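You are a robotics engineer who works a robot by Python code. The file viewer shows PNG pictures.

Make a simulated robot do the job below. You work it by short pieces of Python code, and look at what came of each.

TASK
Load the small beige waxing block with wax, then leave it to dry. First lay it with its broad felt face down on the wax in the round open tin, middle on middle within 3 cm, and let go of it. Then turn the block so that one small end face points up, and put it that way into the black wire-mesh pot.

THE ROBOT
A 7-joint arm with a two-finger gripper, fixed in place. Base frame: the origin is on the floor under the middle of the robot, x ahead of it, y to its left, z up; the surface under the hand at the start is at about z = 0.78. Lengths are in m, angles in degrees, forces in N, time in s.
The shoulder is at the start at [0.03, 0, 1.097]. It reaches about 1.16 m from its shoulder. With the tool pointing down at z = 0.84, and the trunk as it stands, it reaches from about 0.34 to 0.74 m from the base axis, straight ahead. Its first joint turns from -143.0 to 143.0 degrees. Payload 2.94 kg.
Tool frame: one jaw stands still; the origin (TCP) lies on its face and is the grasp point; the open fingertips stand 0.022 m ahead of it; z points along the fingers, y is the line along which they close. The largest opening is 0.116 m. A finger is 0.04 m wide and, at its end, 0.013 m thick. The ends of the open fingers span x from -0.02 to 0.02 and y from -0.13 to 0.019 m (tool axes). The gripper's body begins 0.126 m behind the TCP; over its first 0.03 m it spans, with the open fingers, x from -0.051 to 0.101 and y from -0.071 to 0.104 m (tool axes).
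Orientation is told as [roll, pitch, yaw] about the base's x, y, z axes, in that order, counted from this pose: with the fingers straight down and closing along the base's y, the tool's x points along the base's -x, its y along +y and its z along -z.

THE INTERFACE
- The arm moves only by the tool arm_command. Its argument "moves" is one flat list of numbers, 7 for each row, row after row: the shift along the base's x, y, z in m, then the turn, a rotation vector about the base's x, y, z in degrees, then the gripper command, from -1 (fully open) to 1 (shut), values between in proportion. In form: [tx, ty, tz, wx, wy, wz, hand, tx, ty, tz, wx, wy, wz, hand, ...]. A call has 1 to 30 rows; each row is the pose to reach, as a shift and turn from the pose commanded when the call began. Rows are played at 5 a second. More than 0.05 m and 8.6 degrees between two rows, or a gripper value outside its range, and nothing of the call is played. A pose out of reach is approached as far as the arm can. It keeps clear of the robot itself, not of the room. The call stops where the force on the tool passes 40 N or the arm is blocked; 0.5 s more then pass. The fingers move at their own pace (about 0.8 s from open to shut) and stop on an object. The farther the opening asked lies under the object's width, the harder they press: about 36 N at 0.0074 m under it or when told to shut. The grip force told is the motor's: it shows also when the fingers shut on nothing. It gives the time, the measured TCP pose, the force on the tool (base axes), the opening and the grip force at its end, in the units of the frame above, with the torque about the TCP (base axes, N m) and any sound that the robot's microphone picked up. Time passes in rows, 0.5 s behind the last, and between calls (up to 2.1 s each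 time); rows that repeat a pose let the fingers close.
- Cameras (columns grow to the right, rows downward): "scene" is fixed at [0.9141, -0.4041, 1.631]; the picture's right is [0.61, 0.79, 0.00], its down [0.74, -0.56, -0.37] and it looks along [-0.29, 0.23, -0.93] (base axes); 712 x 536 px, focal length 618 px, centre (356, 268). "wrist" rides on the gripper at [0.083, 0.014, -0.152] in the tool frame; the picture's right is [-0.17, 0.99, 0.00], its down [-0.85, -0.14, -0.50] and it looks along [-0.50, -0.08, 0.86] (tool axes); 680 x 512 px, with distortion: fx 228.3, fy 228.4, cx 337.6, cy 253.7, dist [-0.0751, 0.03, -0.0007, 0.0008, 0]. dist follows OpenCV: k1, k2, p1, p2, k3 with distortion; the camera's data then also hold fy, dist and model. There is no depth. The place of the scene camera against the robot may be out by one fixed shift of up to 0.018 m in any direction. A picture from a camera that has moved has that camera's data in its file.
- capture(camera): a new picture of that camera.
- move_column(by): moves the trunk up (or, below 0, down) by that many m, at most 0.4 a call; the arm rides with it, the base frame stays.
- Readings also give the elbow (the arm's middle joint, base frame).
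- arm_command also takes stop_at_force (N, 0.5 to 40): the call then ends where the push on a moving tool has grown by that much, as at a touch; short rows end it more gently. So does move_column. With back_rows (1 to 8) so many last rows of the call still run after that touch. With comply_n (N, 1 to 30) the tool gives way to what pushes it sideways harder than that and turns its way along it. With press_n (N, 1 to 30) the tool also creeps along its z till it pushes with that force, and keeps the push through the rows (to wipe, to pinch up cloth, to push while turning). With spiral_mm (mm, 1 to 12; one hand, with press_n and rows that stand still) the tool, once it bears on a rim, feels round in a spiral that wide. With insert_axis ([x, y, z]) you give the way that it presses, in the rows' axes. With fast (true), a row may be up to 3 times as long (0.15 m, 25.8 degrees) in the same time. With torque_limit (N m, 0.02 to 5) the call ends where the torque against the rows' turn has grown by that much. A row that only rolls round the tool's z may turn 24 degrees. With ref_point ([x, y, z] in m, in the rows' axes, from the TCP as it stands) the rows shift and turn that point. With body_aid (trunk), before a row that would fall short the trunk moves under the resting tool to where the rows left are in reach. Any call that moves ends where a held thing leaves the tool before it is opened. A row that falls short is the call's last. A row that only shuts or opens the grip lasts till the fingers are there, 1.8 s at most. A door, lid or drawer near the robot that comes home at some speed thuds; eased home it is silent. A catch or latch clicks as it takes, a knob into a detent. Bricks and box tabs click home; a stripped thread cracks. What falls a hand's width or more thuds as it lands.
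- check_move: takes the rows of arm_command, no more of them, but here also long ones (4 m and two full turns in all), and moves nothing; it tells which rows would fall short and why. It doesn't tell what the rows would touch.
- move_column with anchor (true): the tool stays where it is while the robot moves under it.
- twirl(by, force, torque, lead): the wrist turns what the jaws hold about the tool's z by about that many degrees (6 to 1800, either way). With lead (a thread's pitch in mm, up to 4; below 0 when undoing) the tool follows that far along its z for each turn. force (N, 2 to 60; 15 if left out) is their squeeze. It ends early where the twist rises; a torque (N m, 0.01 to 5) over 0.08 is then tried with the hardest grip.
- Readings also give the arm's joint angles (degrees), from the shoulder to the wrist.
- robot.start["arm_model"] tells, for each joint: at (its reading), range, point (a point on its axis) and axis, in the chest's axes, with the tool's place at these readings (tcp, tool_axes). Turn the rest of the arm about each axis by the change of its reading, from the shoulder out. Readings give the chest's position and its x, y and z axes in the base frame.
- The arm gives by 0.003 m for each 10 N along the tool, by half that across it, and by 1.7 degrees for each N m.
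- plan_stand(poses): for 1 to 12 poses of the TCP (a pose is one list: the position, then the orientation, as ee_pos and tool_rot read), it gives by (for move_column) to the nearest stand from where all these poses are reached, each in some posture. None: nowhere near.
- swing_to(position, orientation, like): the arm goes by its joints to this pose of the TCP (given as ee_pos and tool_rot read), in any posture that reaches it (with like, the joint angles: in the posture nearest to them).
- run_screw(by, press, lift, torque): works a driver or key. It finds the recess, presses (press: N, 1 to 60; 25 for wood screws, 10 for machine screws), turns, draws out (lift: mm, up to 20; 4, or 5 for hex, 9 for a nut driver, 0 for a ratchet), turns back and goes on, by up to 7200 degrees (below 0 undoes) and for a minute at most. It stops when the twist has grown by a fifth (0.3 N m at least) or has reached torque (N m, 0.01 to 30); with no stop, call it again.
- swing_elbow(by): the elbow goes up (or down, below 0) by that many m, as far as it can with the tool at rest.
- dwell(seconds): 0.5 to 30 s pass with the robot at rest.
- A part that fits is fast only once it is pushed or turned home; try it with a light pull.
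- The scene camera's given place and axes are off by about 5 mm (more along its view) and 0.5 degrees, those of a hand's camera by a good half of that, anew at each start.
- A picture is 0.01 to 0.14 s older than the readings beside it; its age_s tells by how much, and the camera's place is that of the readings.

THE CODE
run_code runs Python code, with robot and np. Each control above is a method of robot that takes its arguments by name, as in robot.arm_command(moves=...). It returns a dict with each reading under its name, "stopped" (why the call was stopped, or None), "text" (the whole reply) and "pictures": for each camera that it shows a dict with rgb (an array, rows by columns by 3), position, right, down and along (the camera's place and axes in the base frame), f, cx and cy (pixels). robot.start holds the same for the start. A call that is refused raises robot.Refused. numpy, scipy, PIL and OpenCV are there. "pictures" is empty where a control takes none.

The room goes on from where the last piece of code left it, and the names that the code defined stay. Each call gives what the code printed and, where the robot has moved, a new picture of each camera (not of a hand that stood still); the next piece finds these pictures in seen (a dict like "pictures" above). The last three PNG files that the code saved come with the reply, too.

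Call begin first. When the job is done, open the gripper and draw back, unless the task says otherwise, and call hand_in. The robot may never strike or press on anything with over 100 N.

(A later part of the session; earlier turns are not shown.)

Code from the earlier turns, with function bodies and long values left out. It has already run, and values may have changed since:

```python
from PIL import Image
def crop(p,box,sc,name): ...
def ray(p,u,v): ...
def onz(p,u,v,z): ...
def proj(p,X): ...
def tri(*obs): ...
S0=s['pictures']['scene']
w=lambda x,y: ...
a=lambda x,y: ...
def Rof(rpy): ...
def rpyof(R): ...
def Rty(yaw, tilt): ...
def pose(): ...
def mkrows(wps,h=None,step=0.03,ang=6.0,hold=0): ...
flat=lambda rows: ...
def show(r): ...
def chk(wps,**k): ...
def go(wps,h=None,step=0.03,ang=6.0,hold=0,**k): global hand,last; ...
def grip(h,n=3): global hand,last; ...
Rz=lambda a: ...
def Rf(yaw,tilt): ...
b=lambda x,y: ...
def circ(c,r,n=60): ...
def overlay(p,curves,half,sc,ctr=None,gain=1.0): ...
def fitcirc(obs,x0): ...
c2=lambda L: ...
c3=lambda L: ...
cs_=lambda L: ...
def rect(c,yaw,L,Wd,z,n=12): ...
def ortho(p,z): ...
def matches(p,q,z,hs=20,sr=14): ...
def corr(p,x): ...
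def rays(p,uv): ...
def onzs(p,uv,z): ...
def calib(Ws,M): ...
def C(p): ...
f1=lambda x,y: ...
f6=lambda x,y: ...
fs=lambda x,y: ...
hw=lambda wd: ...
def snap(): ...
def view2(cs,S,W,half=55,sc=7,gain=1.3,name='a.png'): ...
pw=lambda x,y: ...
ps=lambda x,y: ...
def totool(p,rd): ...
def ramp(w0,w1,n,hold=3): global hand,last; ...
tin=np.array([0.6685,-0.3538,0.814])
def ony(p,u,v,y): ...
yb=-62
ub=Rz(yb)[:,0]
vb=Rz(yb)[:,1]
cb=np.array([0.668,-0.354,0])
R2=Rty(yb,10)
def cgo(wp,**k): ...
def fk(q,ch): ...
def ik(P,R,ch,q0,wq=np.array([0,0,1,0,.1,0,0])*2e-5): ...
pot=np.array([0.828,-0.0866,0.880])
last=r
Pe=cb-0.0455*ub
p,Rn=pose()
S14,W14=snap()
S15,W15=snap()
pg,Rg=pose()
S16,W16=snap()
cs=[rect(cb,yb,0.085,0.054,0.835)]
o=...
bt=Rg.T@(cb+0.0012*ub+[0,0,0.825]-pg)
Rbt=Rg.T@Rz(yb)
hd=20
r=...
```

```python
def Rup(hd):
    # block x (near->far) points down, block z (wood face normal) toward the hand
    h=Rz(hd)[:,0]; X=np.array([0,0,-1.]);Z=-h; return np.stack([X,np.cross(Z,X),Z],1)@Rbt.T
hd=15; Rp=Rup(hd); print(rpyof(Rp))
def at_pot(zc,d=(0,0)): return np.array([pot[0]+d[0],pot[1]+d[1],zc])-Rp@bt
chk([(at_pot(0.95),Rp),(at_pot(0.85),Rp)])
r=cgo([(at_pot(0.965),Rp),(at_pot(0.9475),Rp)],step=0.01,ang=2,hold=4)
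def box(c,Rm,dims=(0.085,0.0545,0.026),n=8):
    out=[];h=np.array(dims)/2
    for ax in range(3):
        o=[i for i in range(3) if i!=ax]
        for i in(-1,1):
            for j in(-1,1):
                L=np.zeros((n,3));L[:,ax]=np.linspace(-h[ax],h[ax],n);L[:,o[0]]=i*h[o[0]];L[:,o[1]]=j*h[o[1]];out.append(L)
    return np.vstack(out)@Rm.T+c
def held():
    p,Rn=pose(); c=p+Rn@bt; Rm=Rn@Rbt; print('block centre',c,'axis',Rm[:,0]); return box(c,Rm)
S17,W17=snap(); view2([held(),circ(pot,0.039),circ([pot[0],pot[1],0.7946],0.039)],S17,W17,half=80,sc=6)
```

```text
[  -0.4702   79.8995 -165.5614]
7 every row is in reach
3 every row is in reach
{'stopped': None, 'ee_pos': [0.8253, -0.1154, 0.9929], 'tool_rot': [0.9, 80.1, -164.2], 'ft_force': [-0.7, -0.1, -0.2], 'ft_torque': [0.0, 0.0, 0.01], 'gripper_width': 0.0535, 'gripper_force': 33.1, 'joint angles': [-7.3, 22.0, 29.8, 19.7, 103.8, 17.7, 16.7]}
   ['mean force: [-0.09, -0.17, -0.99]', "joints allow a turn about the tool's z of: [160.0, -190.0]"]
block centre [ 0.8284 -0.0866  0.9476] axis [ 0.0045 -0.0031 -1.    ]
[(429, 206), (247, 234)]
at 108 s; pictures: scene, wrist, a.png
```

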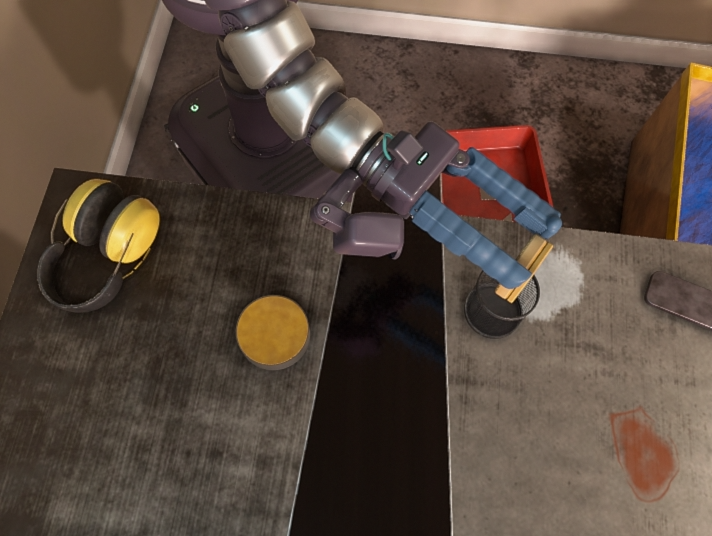

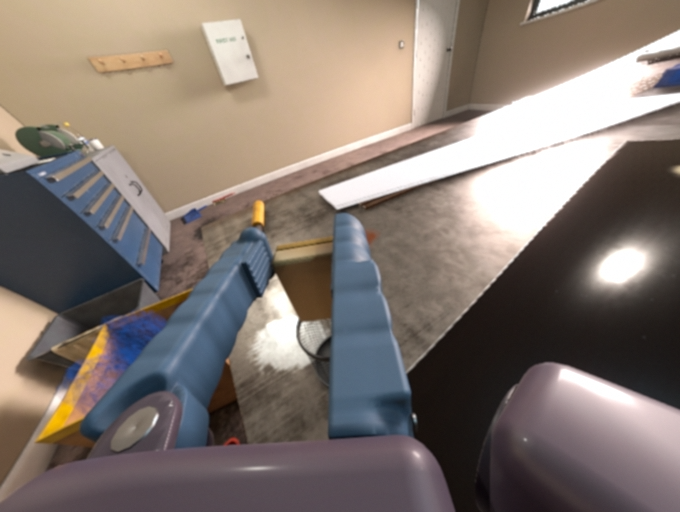

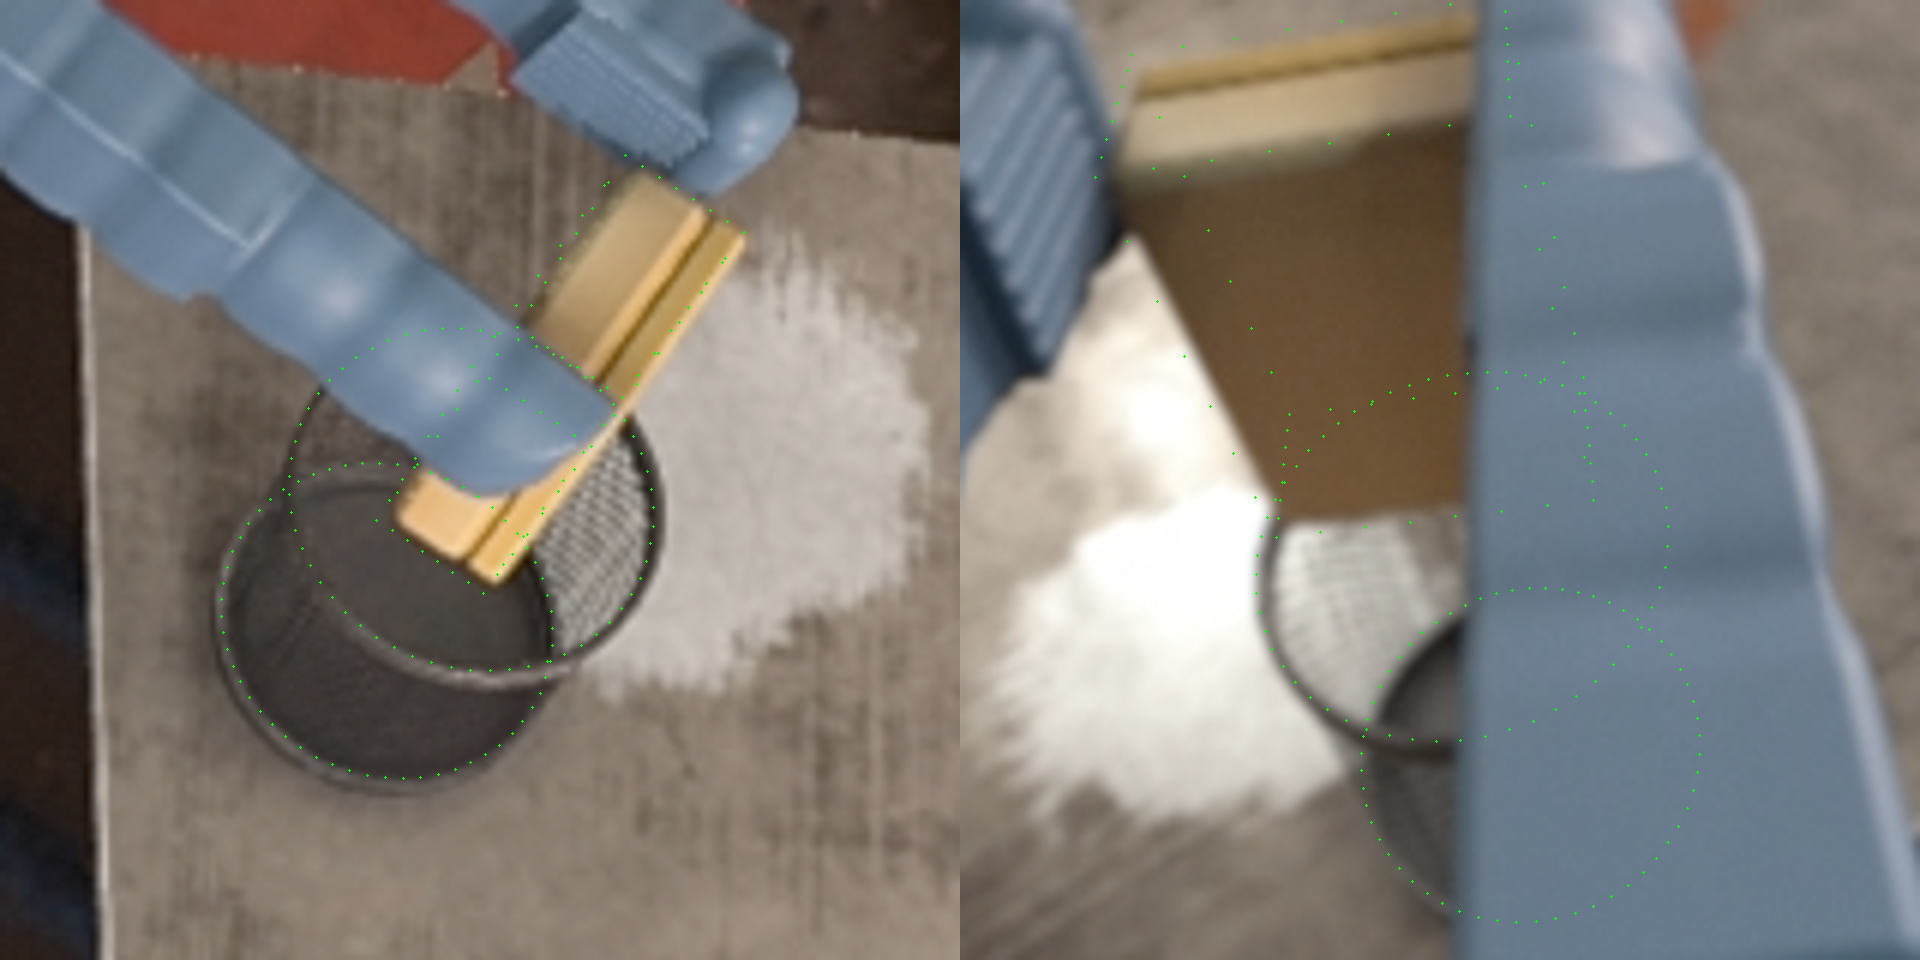

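```python
r=go([(at_pot(0.905),Rp)],step=0.004,hold=3,stop_at_force=2.5)
S18,W18=snap(); view2([held(),circ(pot,0.039),circ([pot[0],pot[1],0.7946],0.039)],S18,W18,half=80,sc=6)
```

```text
{'stopped': None, 'ee_pos': [0.8261, -0.115, 0.9515], 'tool_rot': [-0.7, 80.0, -166.1], 'ft_force': [0.4, 0.0, -1.6], 'ft_torque': [0.0, 0.01, -0.02], 'gripper_width': 0.0535, 'gripper_force': 32.9, 'joint angles': [-9.9, 24.5, 29.8, 18.6, 106.7, 19.3, 18.5]}
   ['mean force: [-0.11, -0.11, -0.87]', "joints allow a turn about the tool's z of: [160.0, -200.0]"]
block centre [ 0.8292 -0.086   0.9063] axis [ 0.0015  0.0011 -1.    ]
[(426, 211), (244, 223)]
at 111 s; pictures: scene, wrist, a.png
```

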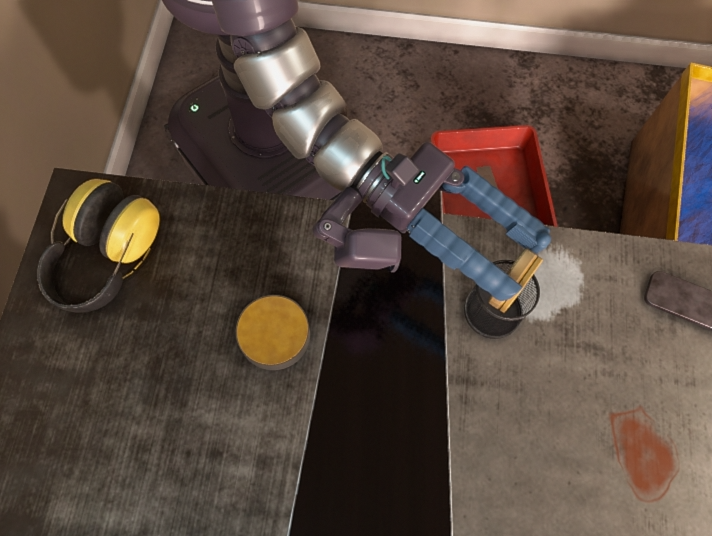

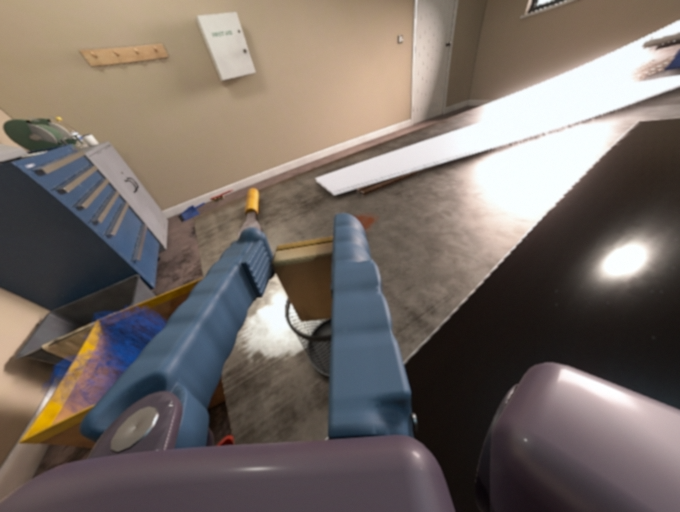

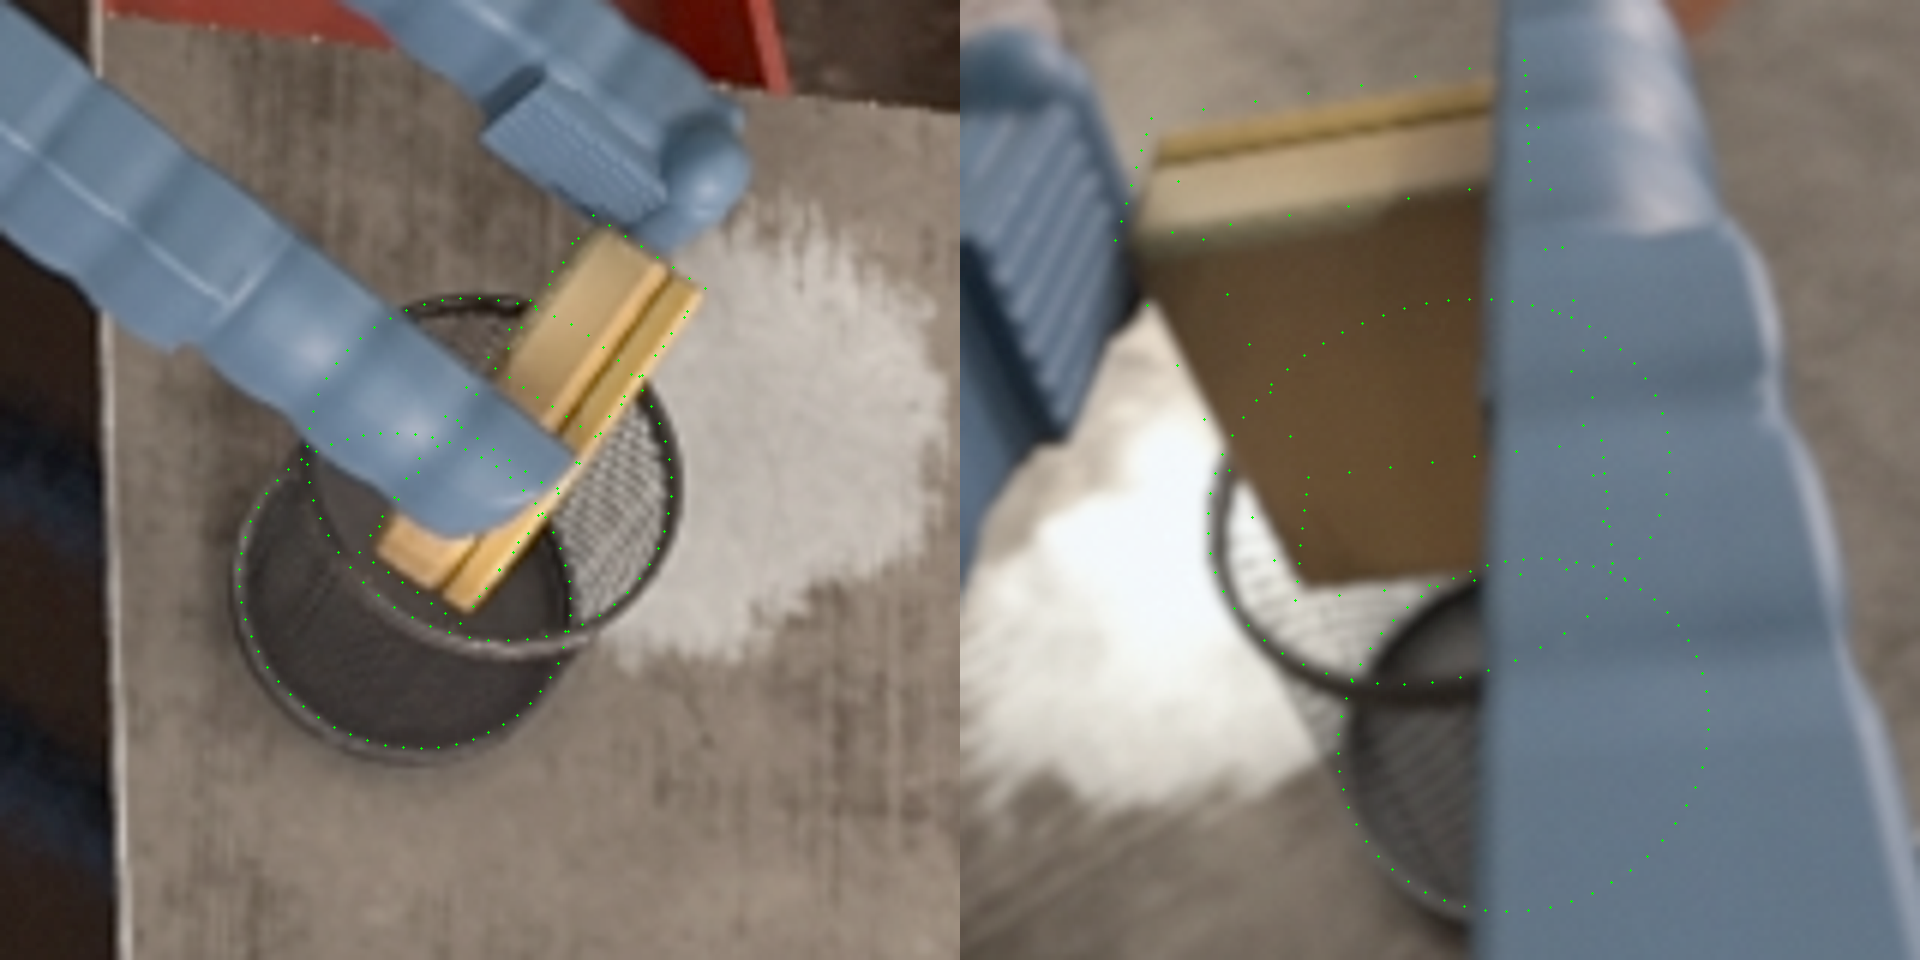

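```python
r=go([(at_pot(0.865),Rp)],step=0.004,hold=2,stop_at_force=2.5)
if not r['stopped']:
    r=go([(at_pot(0.850),Rp)],step=0.0007,hold=1,stop_at_force=2.0)
r=robot.dwell(seconds=1.0); last=r; show(r)
S19,W19=snap(); view2([held(),circ(pot,0.039),circ([pot[0],pot[1],0.7946],0.039)],S19,W19,half=80,sc=6)
```

```text
{'stopped': None, 'ee_pos': [0.8244, -0.1155, 0.9092], 'tool_rot': [-1.0, 79.9, -166.1], 'ft_force': [-0.5, 1.2, -0.1], 'ft_torque': [-0.03, 0.02, 0.01], 'gripper_width': 0.0535, 'gripper_force': 32.8, 'joint angles': [-9.3, 27.1, 27.5, 17.8, 112.0, 21.0, 19.4]}
   ['mean force: [-0.32, -0.38, -0.56]', "joints allow a turn about the tool's z of: [160.0, -200.0]"]
{'stopped': "stopped in row 18: the force on the tool changed by as much as was asked; the commanded pose now lies on the row's line, as far along as the tool got", 'ee_pos': [0.8256, -0.1148, 0.8993], 'tool_rot': [-1.5, 79.8, -166.6], 'ft_force': [-0.9, 0.3, 0.0], 'ft_torque': [0.05, 0.03, 0.01], 'gripper_width': 0.0535, 'gripper_force': 32.9, 'joint angles': [-9.7, 27.8, 27.2, 17.4, 113.1, 21.4, 20.3]}
   ["joints allow a turn about the tool's z of: [160.0, -200.0]", "stopped in row 18: the force on the tool changed by as much as was asked; the commanded pose now lies on the row's line, as far along as the tool got"]
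{'stopped': None, 'ee_pos': [0.8256, -0.1148, 0.8993], 'tool_rot': [-1.4, 80.0, -166.4], 'ft_force': [0.2, -0.2, 0.1], 'ft_torque': [0.05, 0.0, 0.02], 'gripper_width': 0.0535, 'gripper_force': 33.3, 'joint angles': [-9.7, 27.8, 27.2, 17.4, 113.1, 21.3, 20.3]}
   ['mean force: [-0.11, -0.05, -0.05]']
block centre [ 0.8285 -0.0857  0.8542] axis [ 0.001   0.0032 -1.    ]
[(422, 217), (237, 207)]
at 119 s; pictures: scene, wrist, a.png
```

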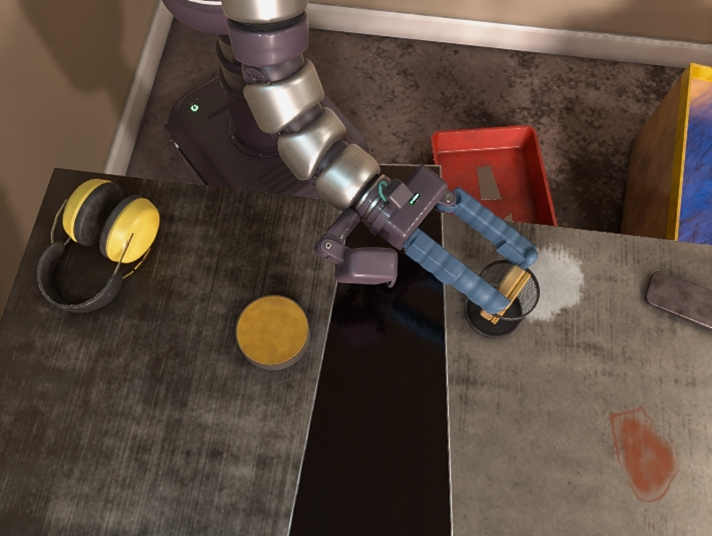

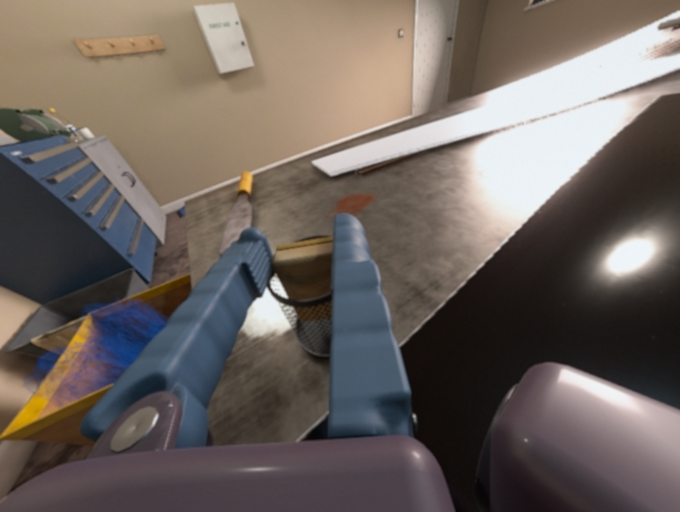

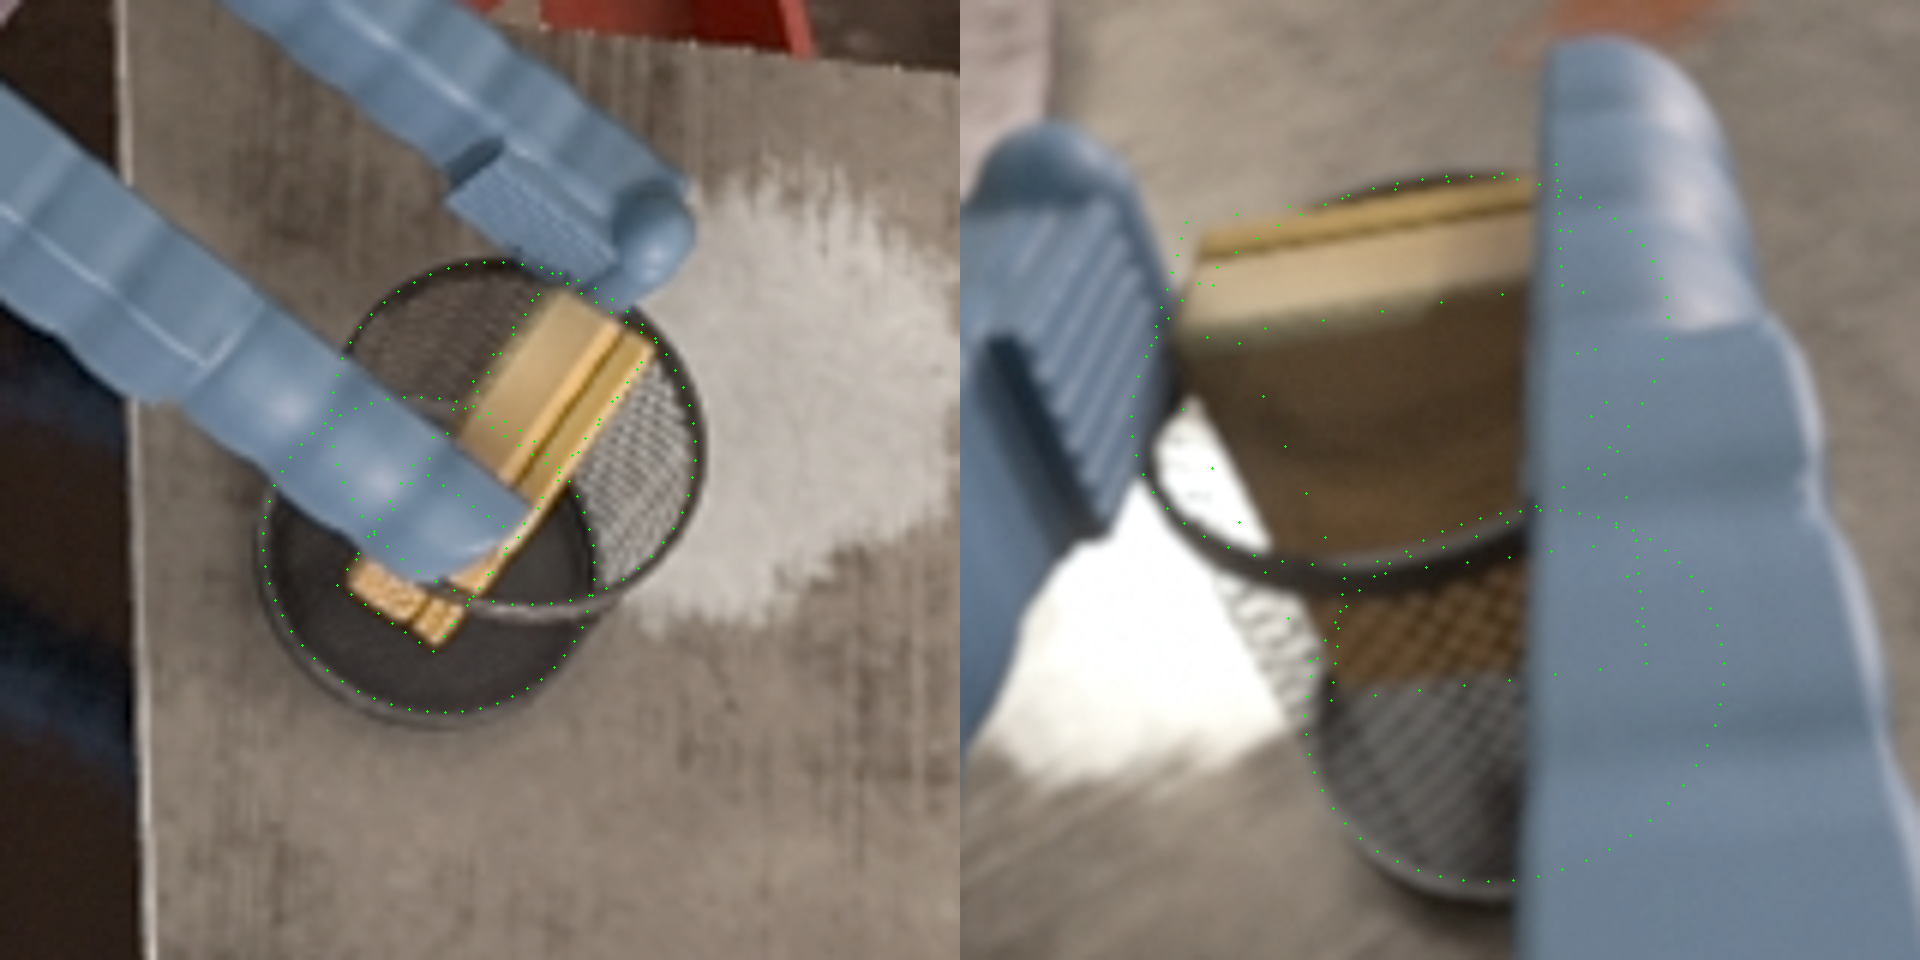

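```python
p,Rn=pose()
r=go([(p+[0,0,0.002],Rp)],step=0.001,hold=4)
r=robot.dwell(seconds=1.0); last=r; show(r)
fz=r['mean force'][2]
if fz<-0.45:
    grip(hw(0.072),4)
    r=robot.dwell(seconds=1.5); last=r; show(r)
S20,W20=snap(); view2([box([pot[0],pot[1],0.8295],Rp@Rbt),circ(pot,0.039)],S20,W20,half=80,sc=6)
```

```text
{'stopped': None, 'ee_pos': [0.8259, -0.1167, 0.902], 'tool_rot': [-0.8, 79.9, -166.0], 'ft_force': [-0.4, 0.7, -1.3], 'ft_torque': [0.05, -0.01, 0.04], 'gripper_width': 0.0535, 'gripper_force': 33.2, 'joint angles': [-9.7, 27.6, 27.3, 17.5, 112.8, 21.3, 20.1]}
   ['mean force: [0.06, 0.08, -0.87]', "joints allow a turn about the tool's z of: [160.0, -200.0]"]
{'stopped': None, 'ee_pos': [0.8259, -0.1168, 0.902], 'tool_rot': [-0.8, 79.9, -166.0], 'ft_force': [1.0, 0.5, -1.3], 'ft_torque': [-0.04, -0.04, -0.01], 'gripper_width': 0.0535, 'gripper_force': 33.4, 'joint angles': [-9.7, 27.6, 27.3, 17.5, 112.9, 21.3, 20.1]}
   ['mean force: [0.27, -0.03, -0.87]']
{'stopped': None, 'ee_pos': [0.8261, -0.1167, 0.9023], 'tool_rot': [0.5, 79.5, -164.5], 'ft_force': [-0.4, -0.4, 0.1], 'ft_torque': [0.0, -0.02, -0.01], 'gripper_width': 0.0718, 'gripper_force': 0.0, 'joint angles': [-9.7, 27.5, 27.3, 17.5, 112.6, 21.0, 19.9]}
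   ['mean force: [-0.1, 0.28, -0.28]', "joints allow a turn about the tool's z of: [160.0, -200.0]"]
{'stopped': None, 'ee_pos': [0.8261, -0.1167, 0.9023], 'tool_rot': [0.5, 79.5, -164.5], 'ft_force': [-0.2, 0.1, 1.0], 'ft_torque': [0.0, -0.02, -0.02], 'gripper_width': 0.0718, 'gripper_force': 0.1, 'joint angles': [-9.7, 27.5, 27.3, 17.5, 112.6, 21.0, 19.9]}
   ['mean force: [-0.07, 0.12, 0.02]']
[(422, 216), (237, 206)]
at 124 s; pictures: scene, wrist, a.png
```

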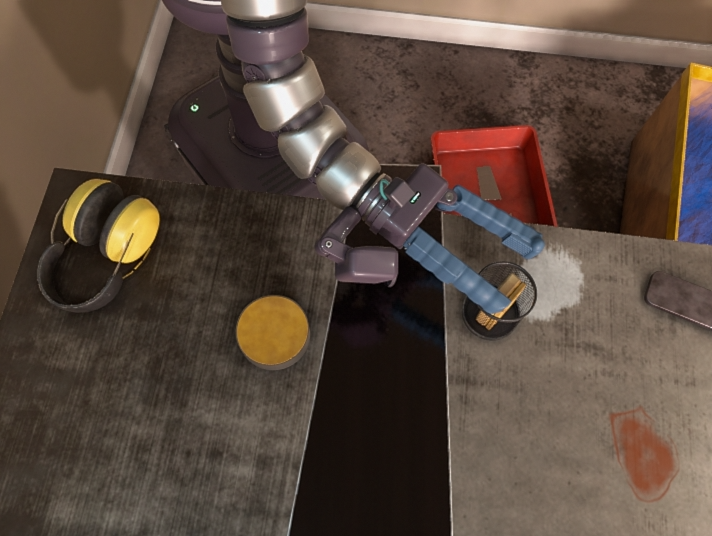

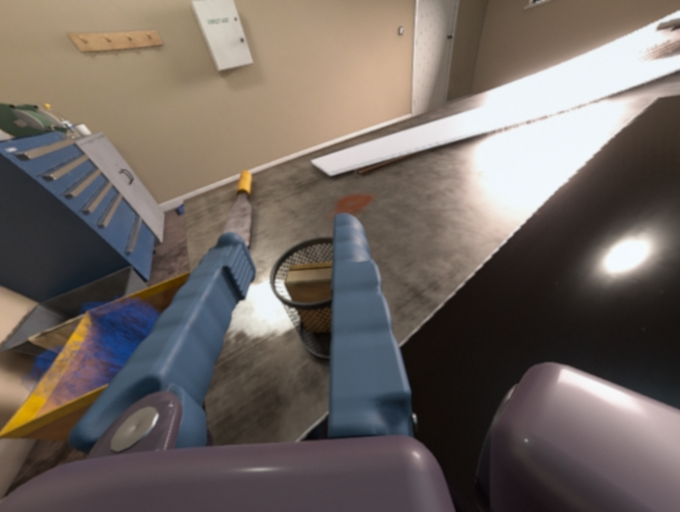

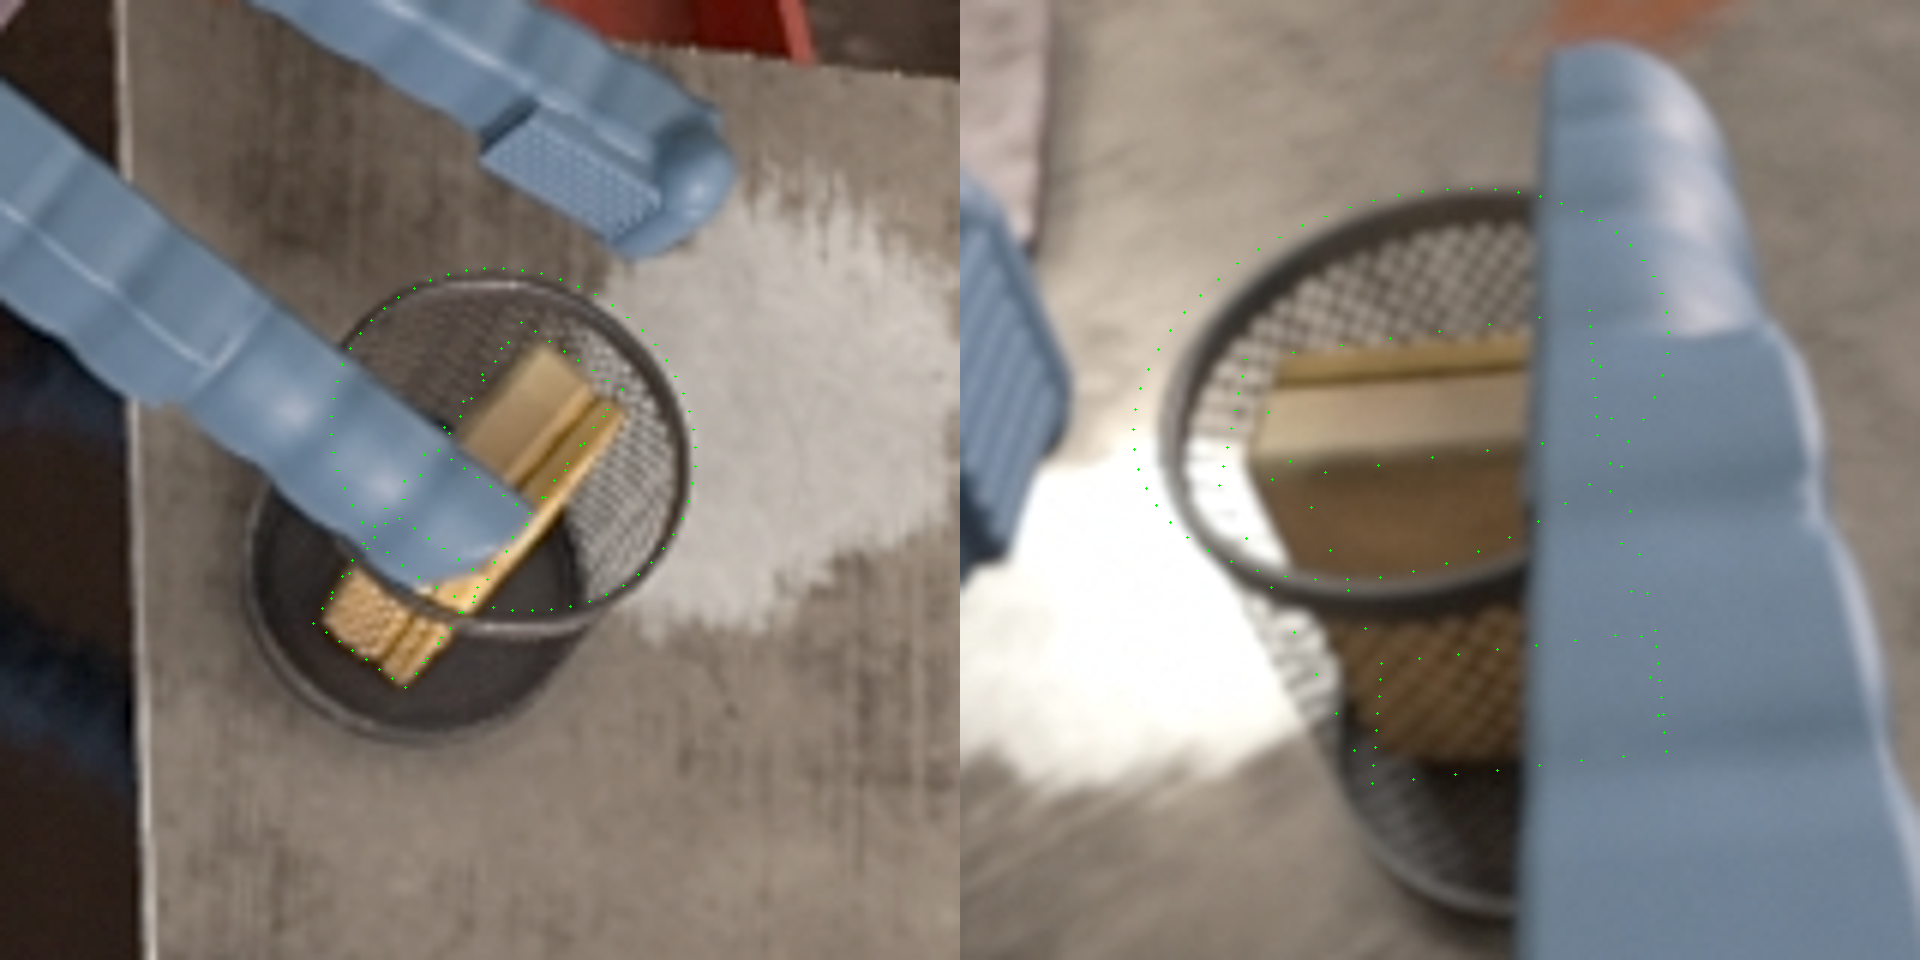

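```python
p,Rn=pose()
r=cgo([(p+[0,0,0.02],Rp),(p+[0,0,0.06],Rp)],step=0.008,hold=0)
r=cgo([(p+[-0.02,-0.03,0.09],Rup(hd)),([0.72,-0.15,1.05],Rf(10,55))],h=-1,step=0.02,ang=4,hold=2)
r=robot.dwell(seconds=3.0); last=r
S21,W21=snap(); view2([box([pot[0]+0.0005,pot[1]-0.002,0.8295],Rp@Rbt)],S21,W21,half=60,sc=7,name='a.png')
Image.fromarray(np.hstack([S0['rgb'],S21['rgb']])).save('b.png')
```

```text
2 every row is in reach
{'stopped': None, 'ee_pos': [0.8253, -0.1152, 0.9616], 'tool_rot': [0.7, 80.0, -164.4], 'ft_force': [-0.4, 0.8, -0.1], 'ft_torque': [0.01, 0.0, 0.03], 'gripper_width': 0.0718, 'gripper_force': 0.1, 'joint angles': [-8.2, 23.9, 29.2, 19.0, 106.5, 19.0, 17.3]}
   ["joints allow a turn about the tool's z of: [160.0, -200.0]"]
6 every row is in reach
{'stopped': None, 'ee_pos': [0.7198, -0.1517, 1.0487], 'tool_rot': [-0.1, 55.3, -170.2], 'ft_force': [-1.1, 0.3, -0.6], 'ft_torque': [-0.01, 0.03, 0.03], 'gripper_width': 0.1162, 'gripper_force': 0.1, 'joint angles': [7.5, 11.5, 26.8, 26.0, 103.4, 2.5, 12.2]}
   ['mean force: [-0.47, 0.39, 0.08]', "joints allow a turn about the tool's z of: [160.0, -360.0]"]
[(438, 242), (265, 185)]
at 132 s; pictures: scene, wrist, a.png, b.png
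```

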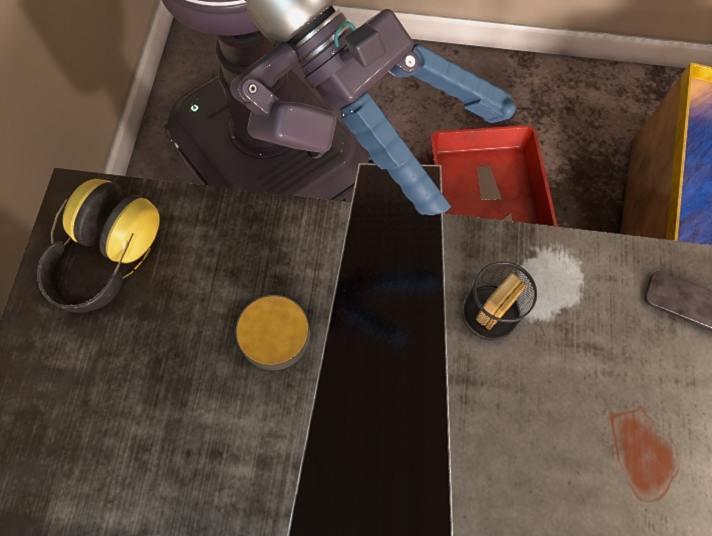

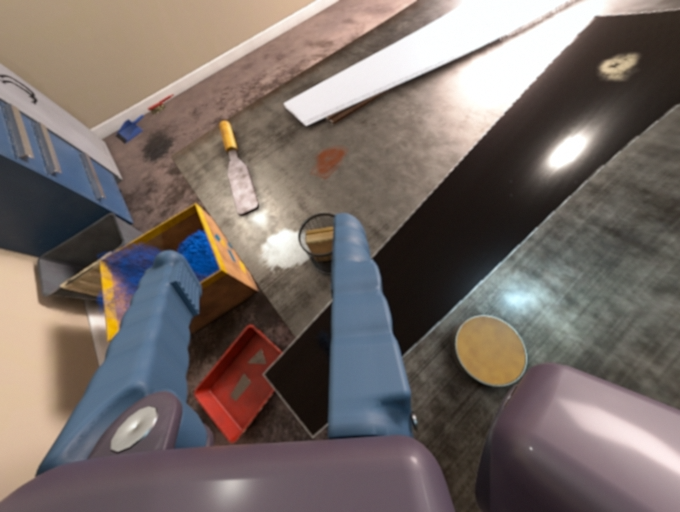

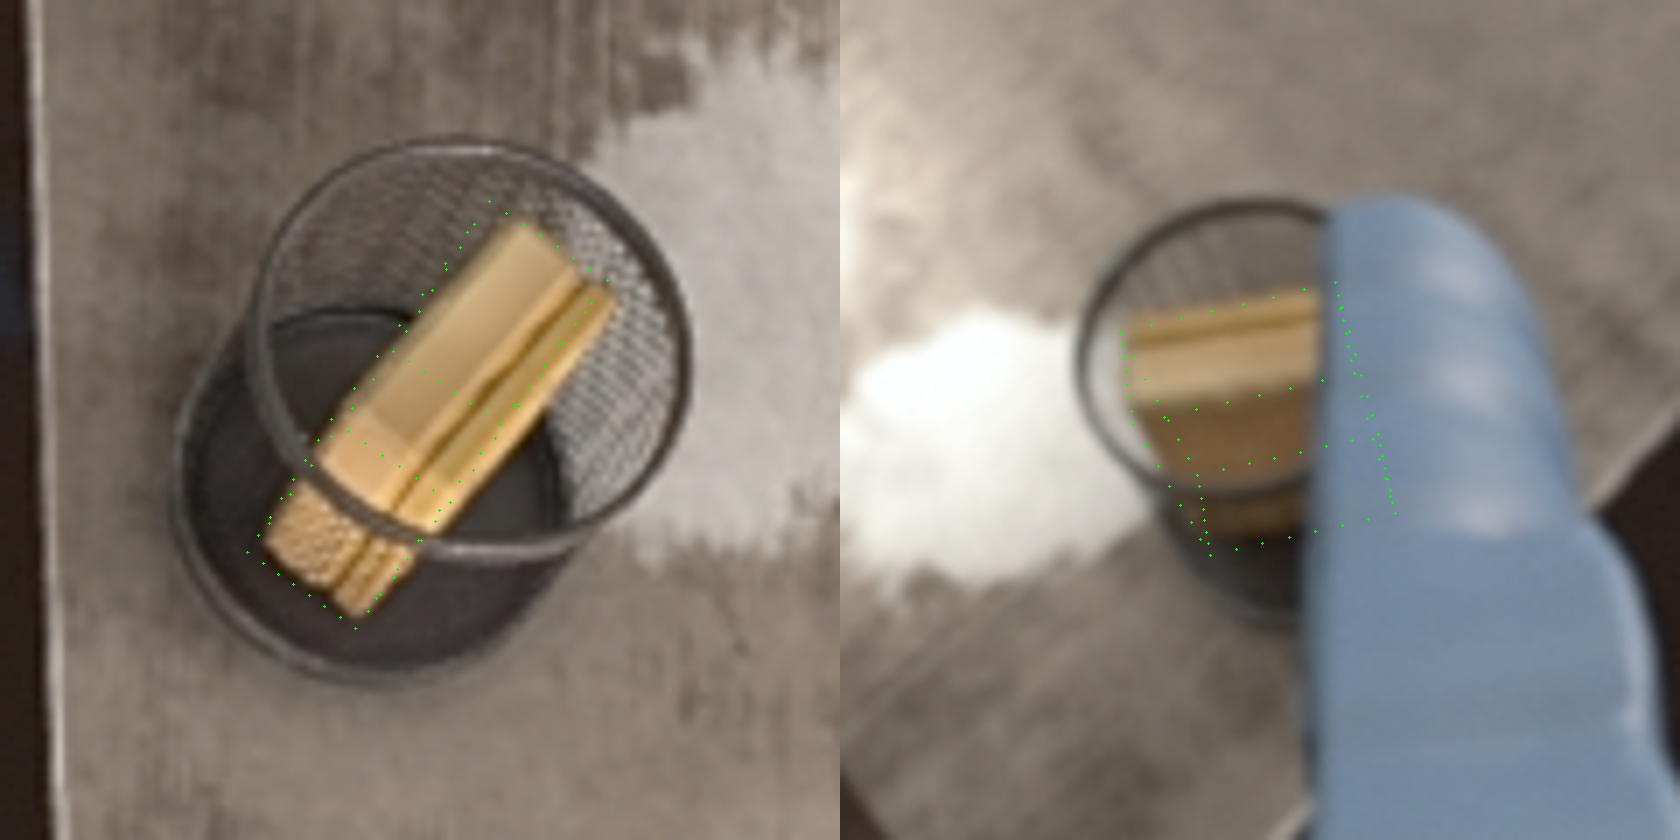

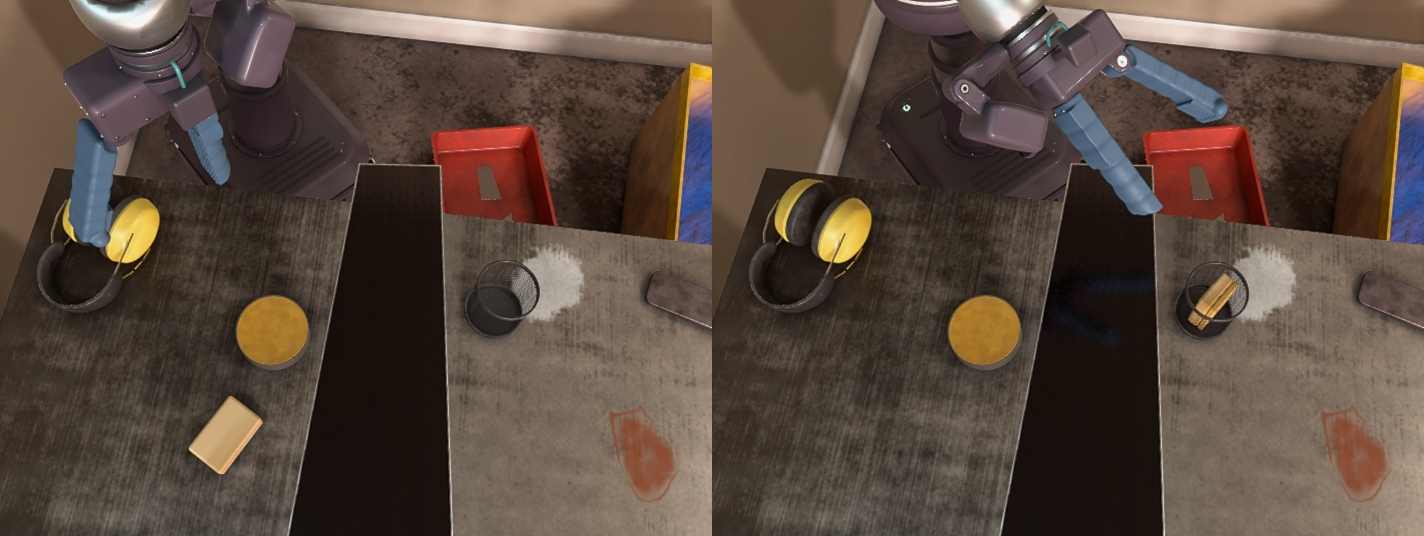

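Request:
hand_in()

```text
Handed in.
```

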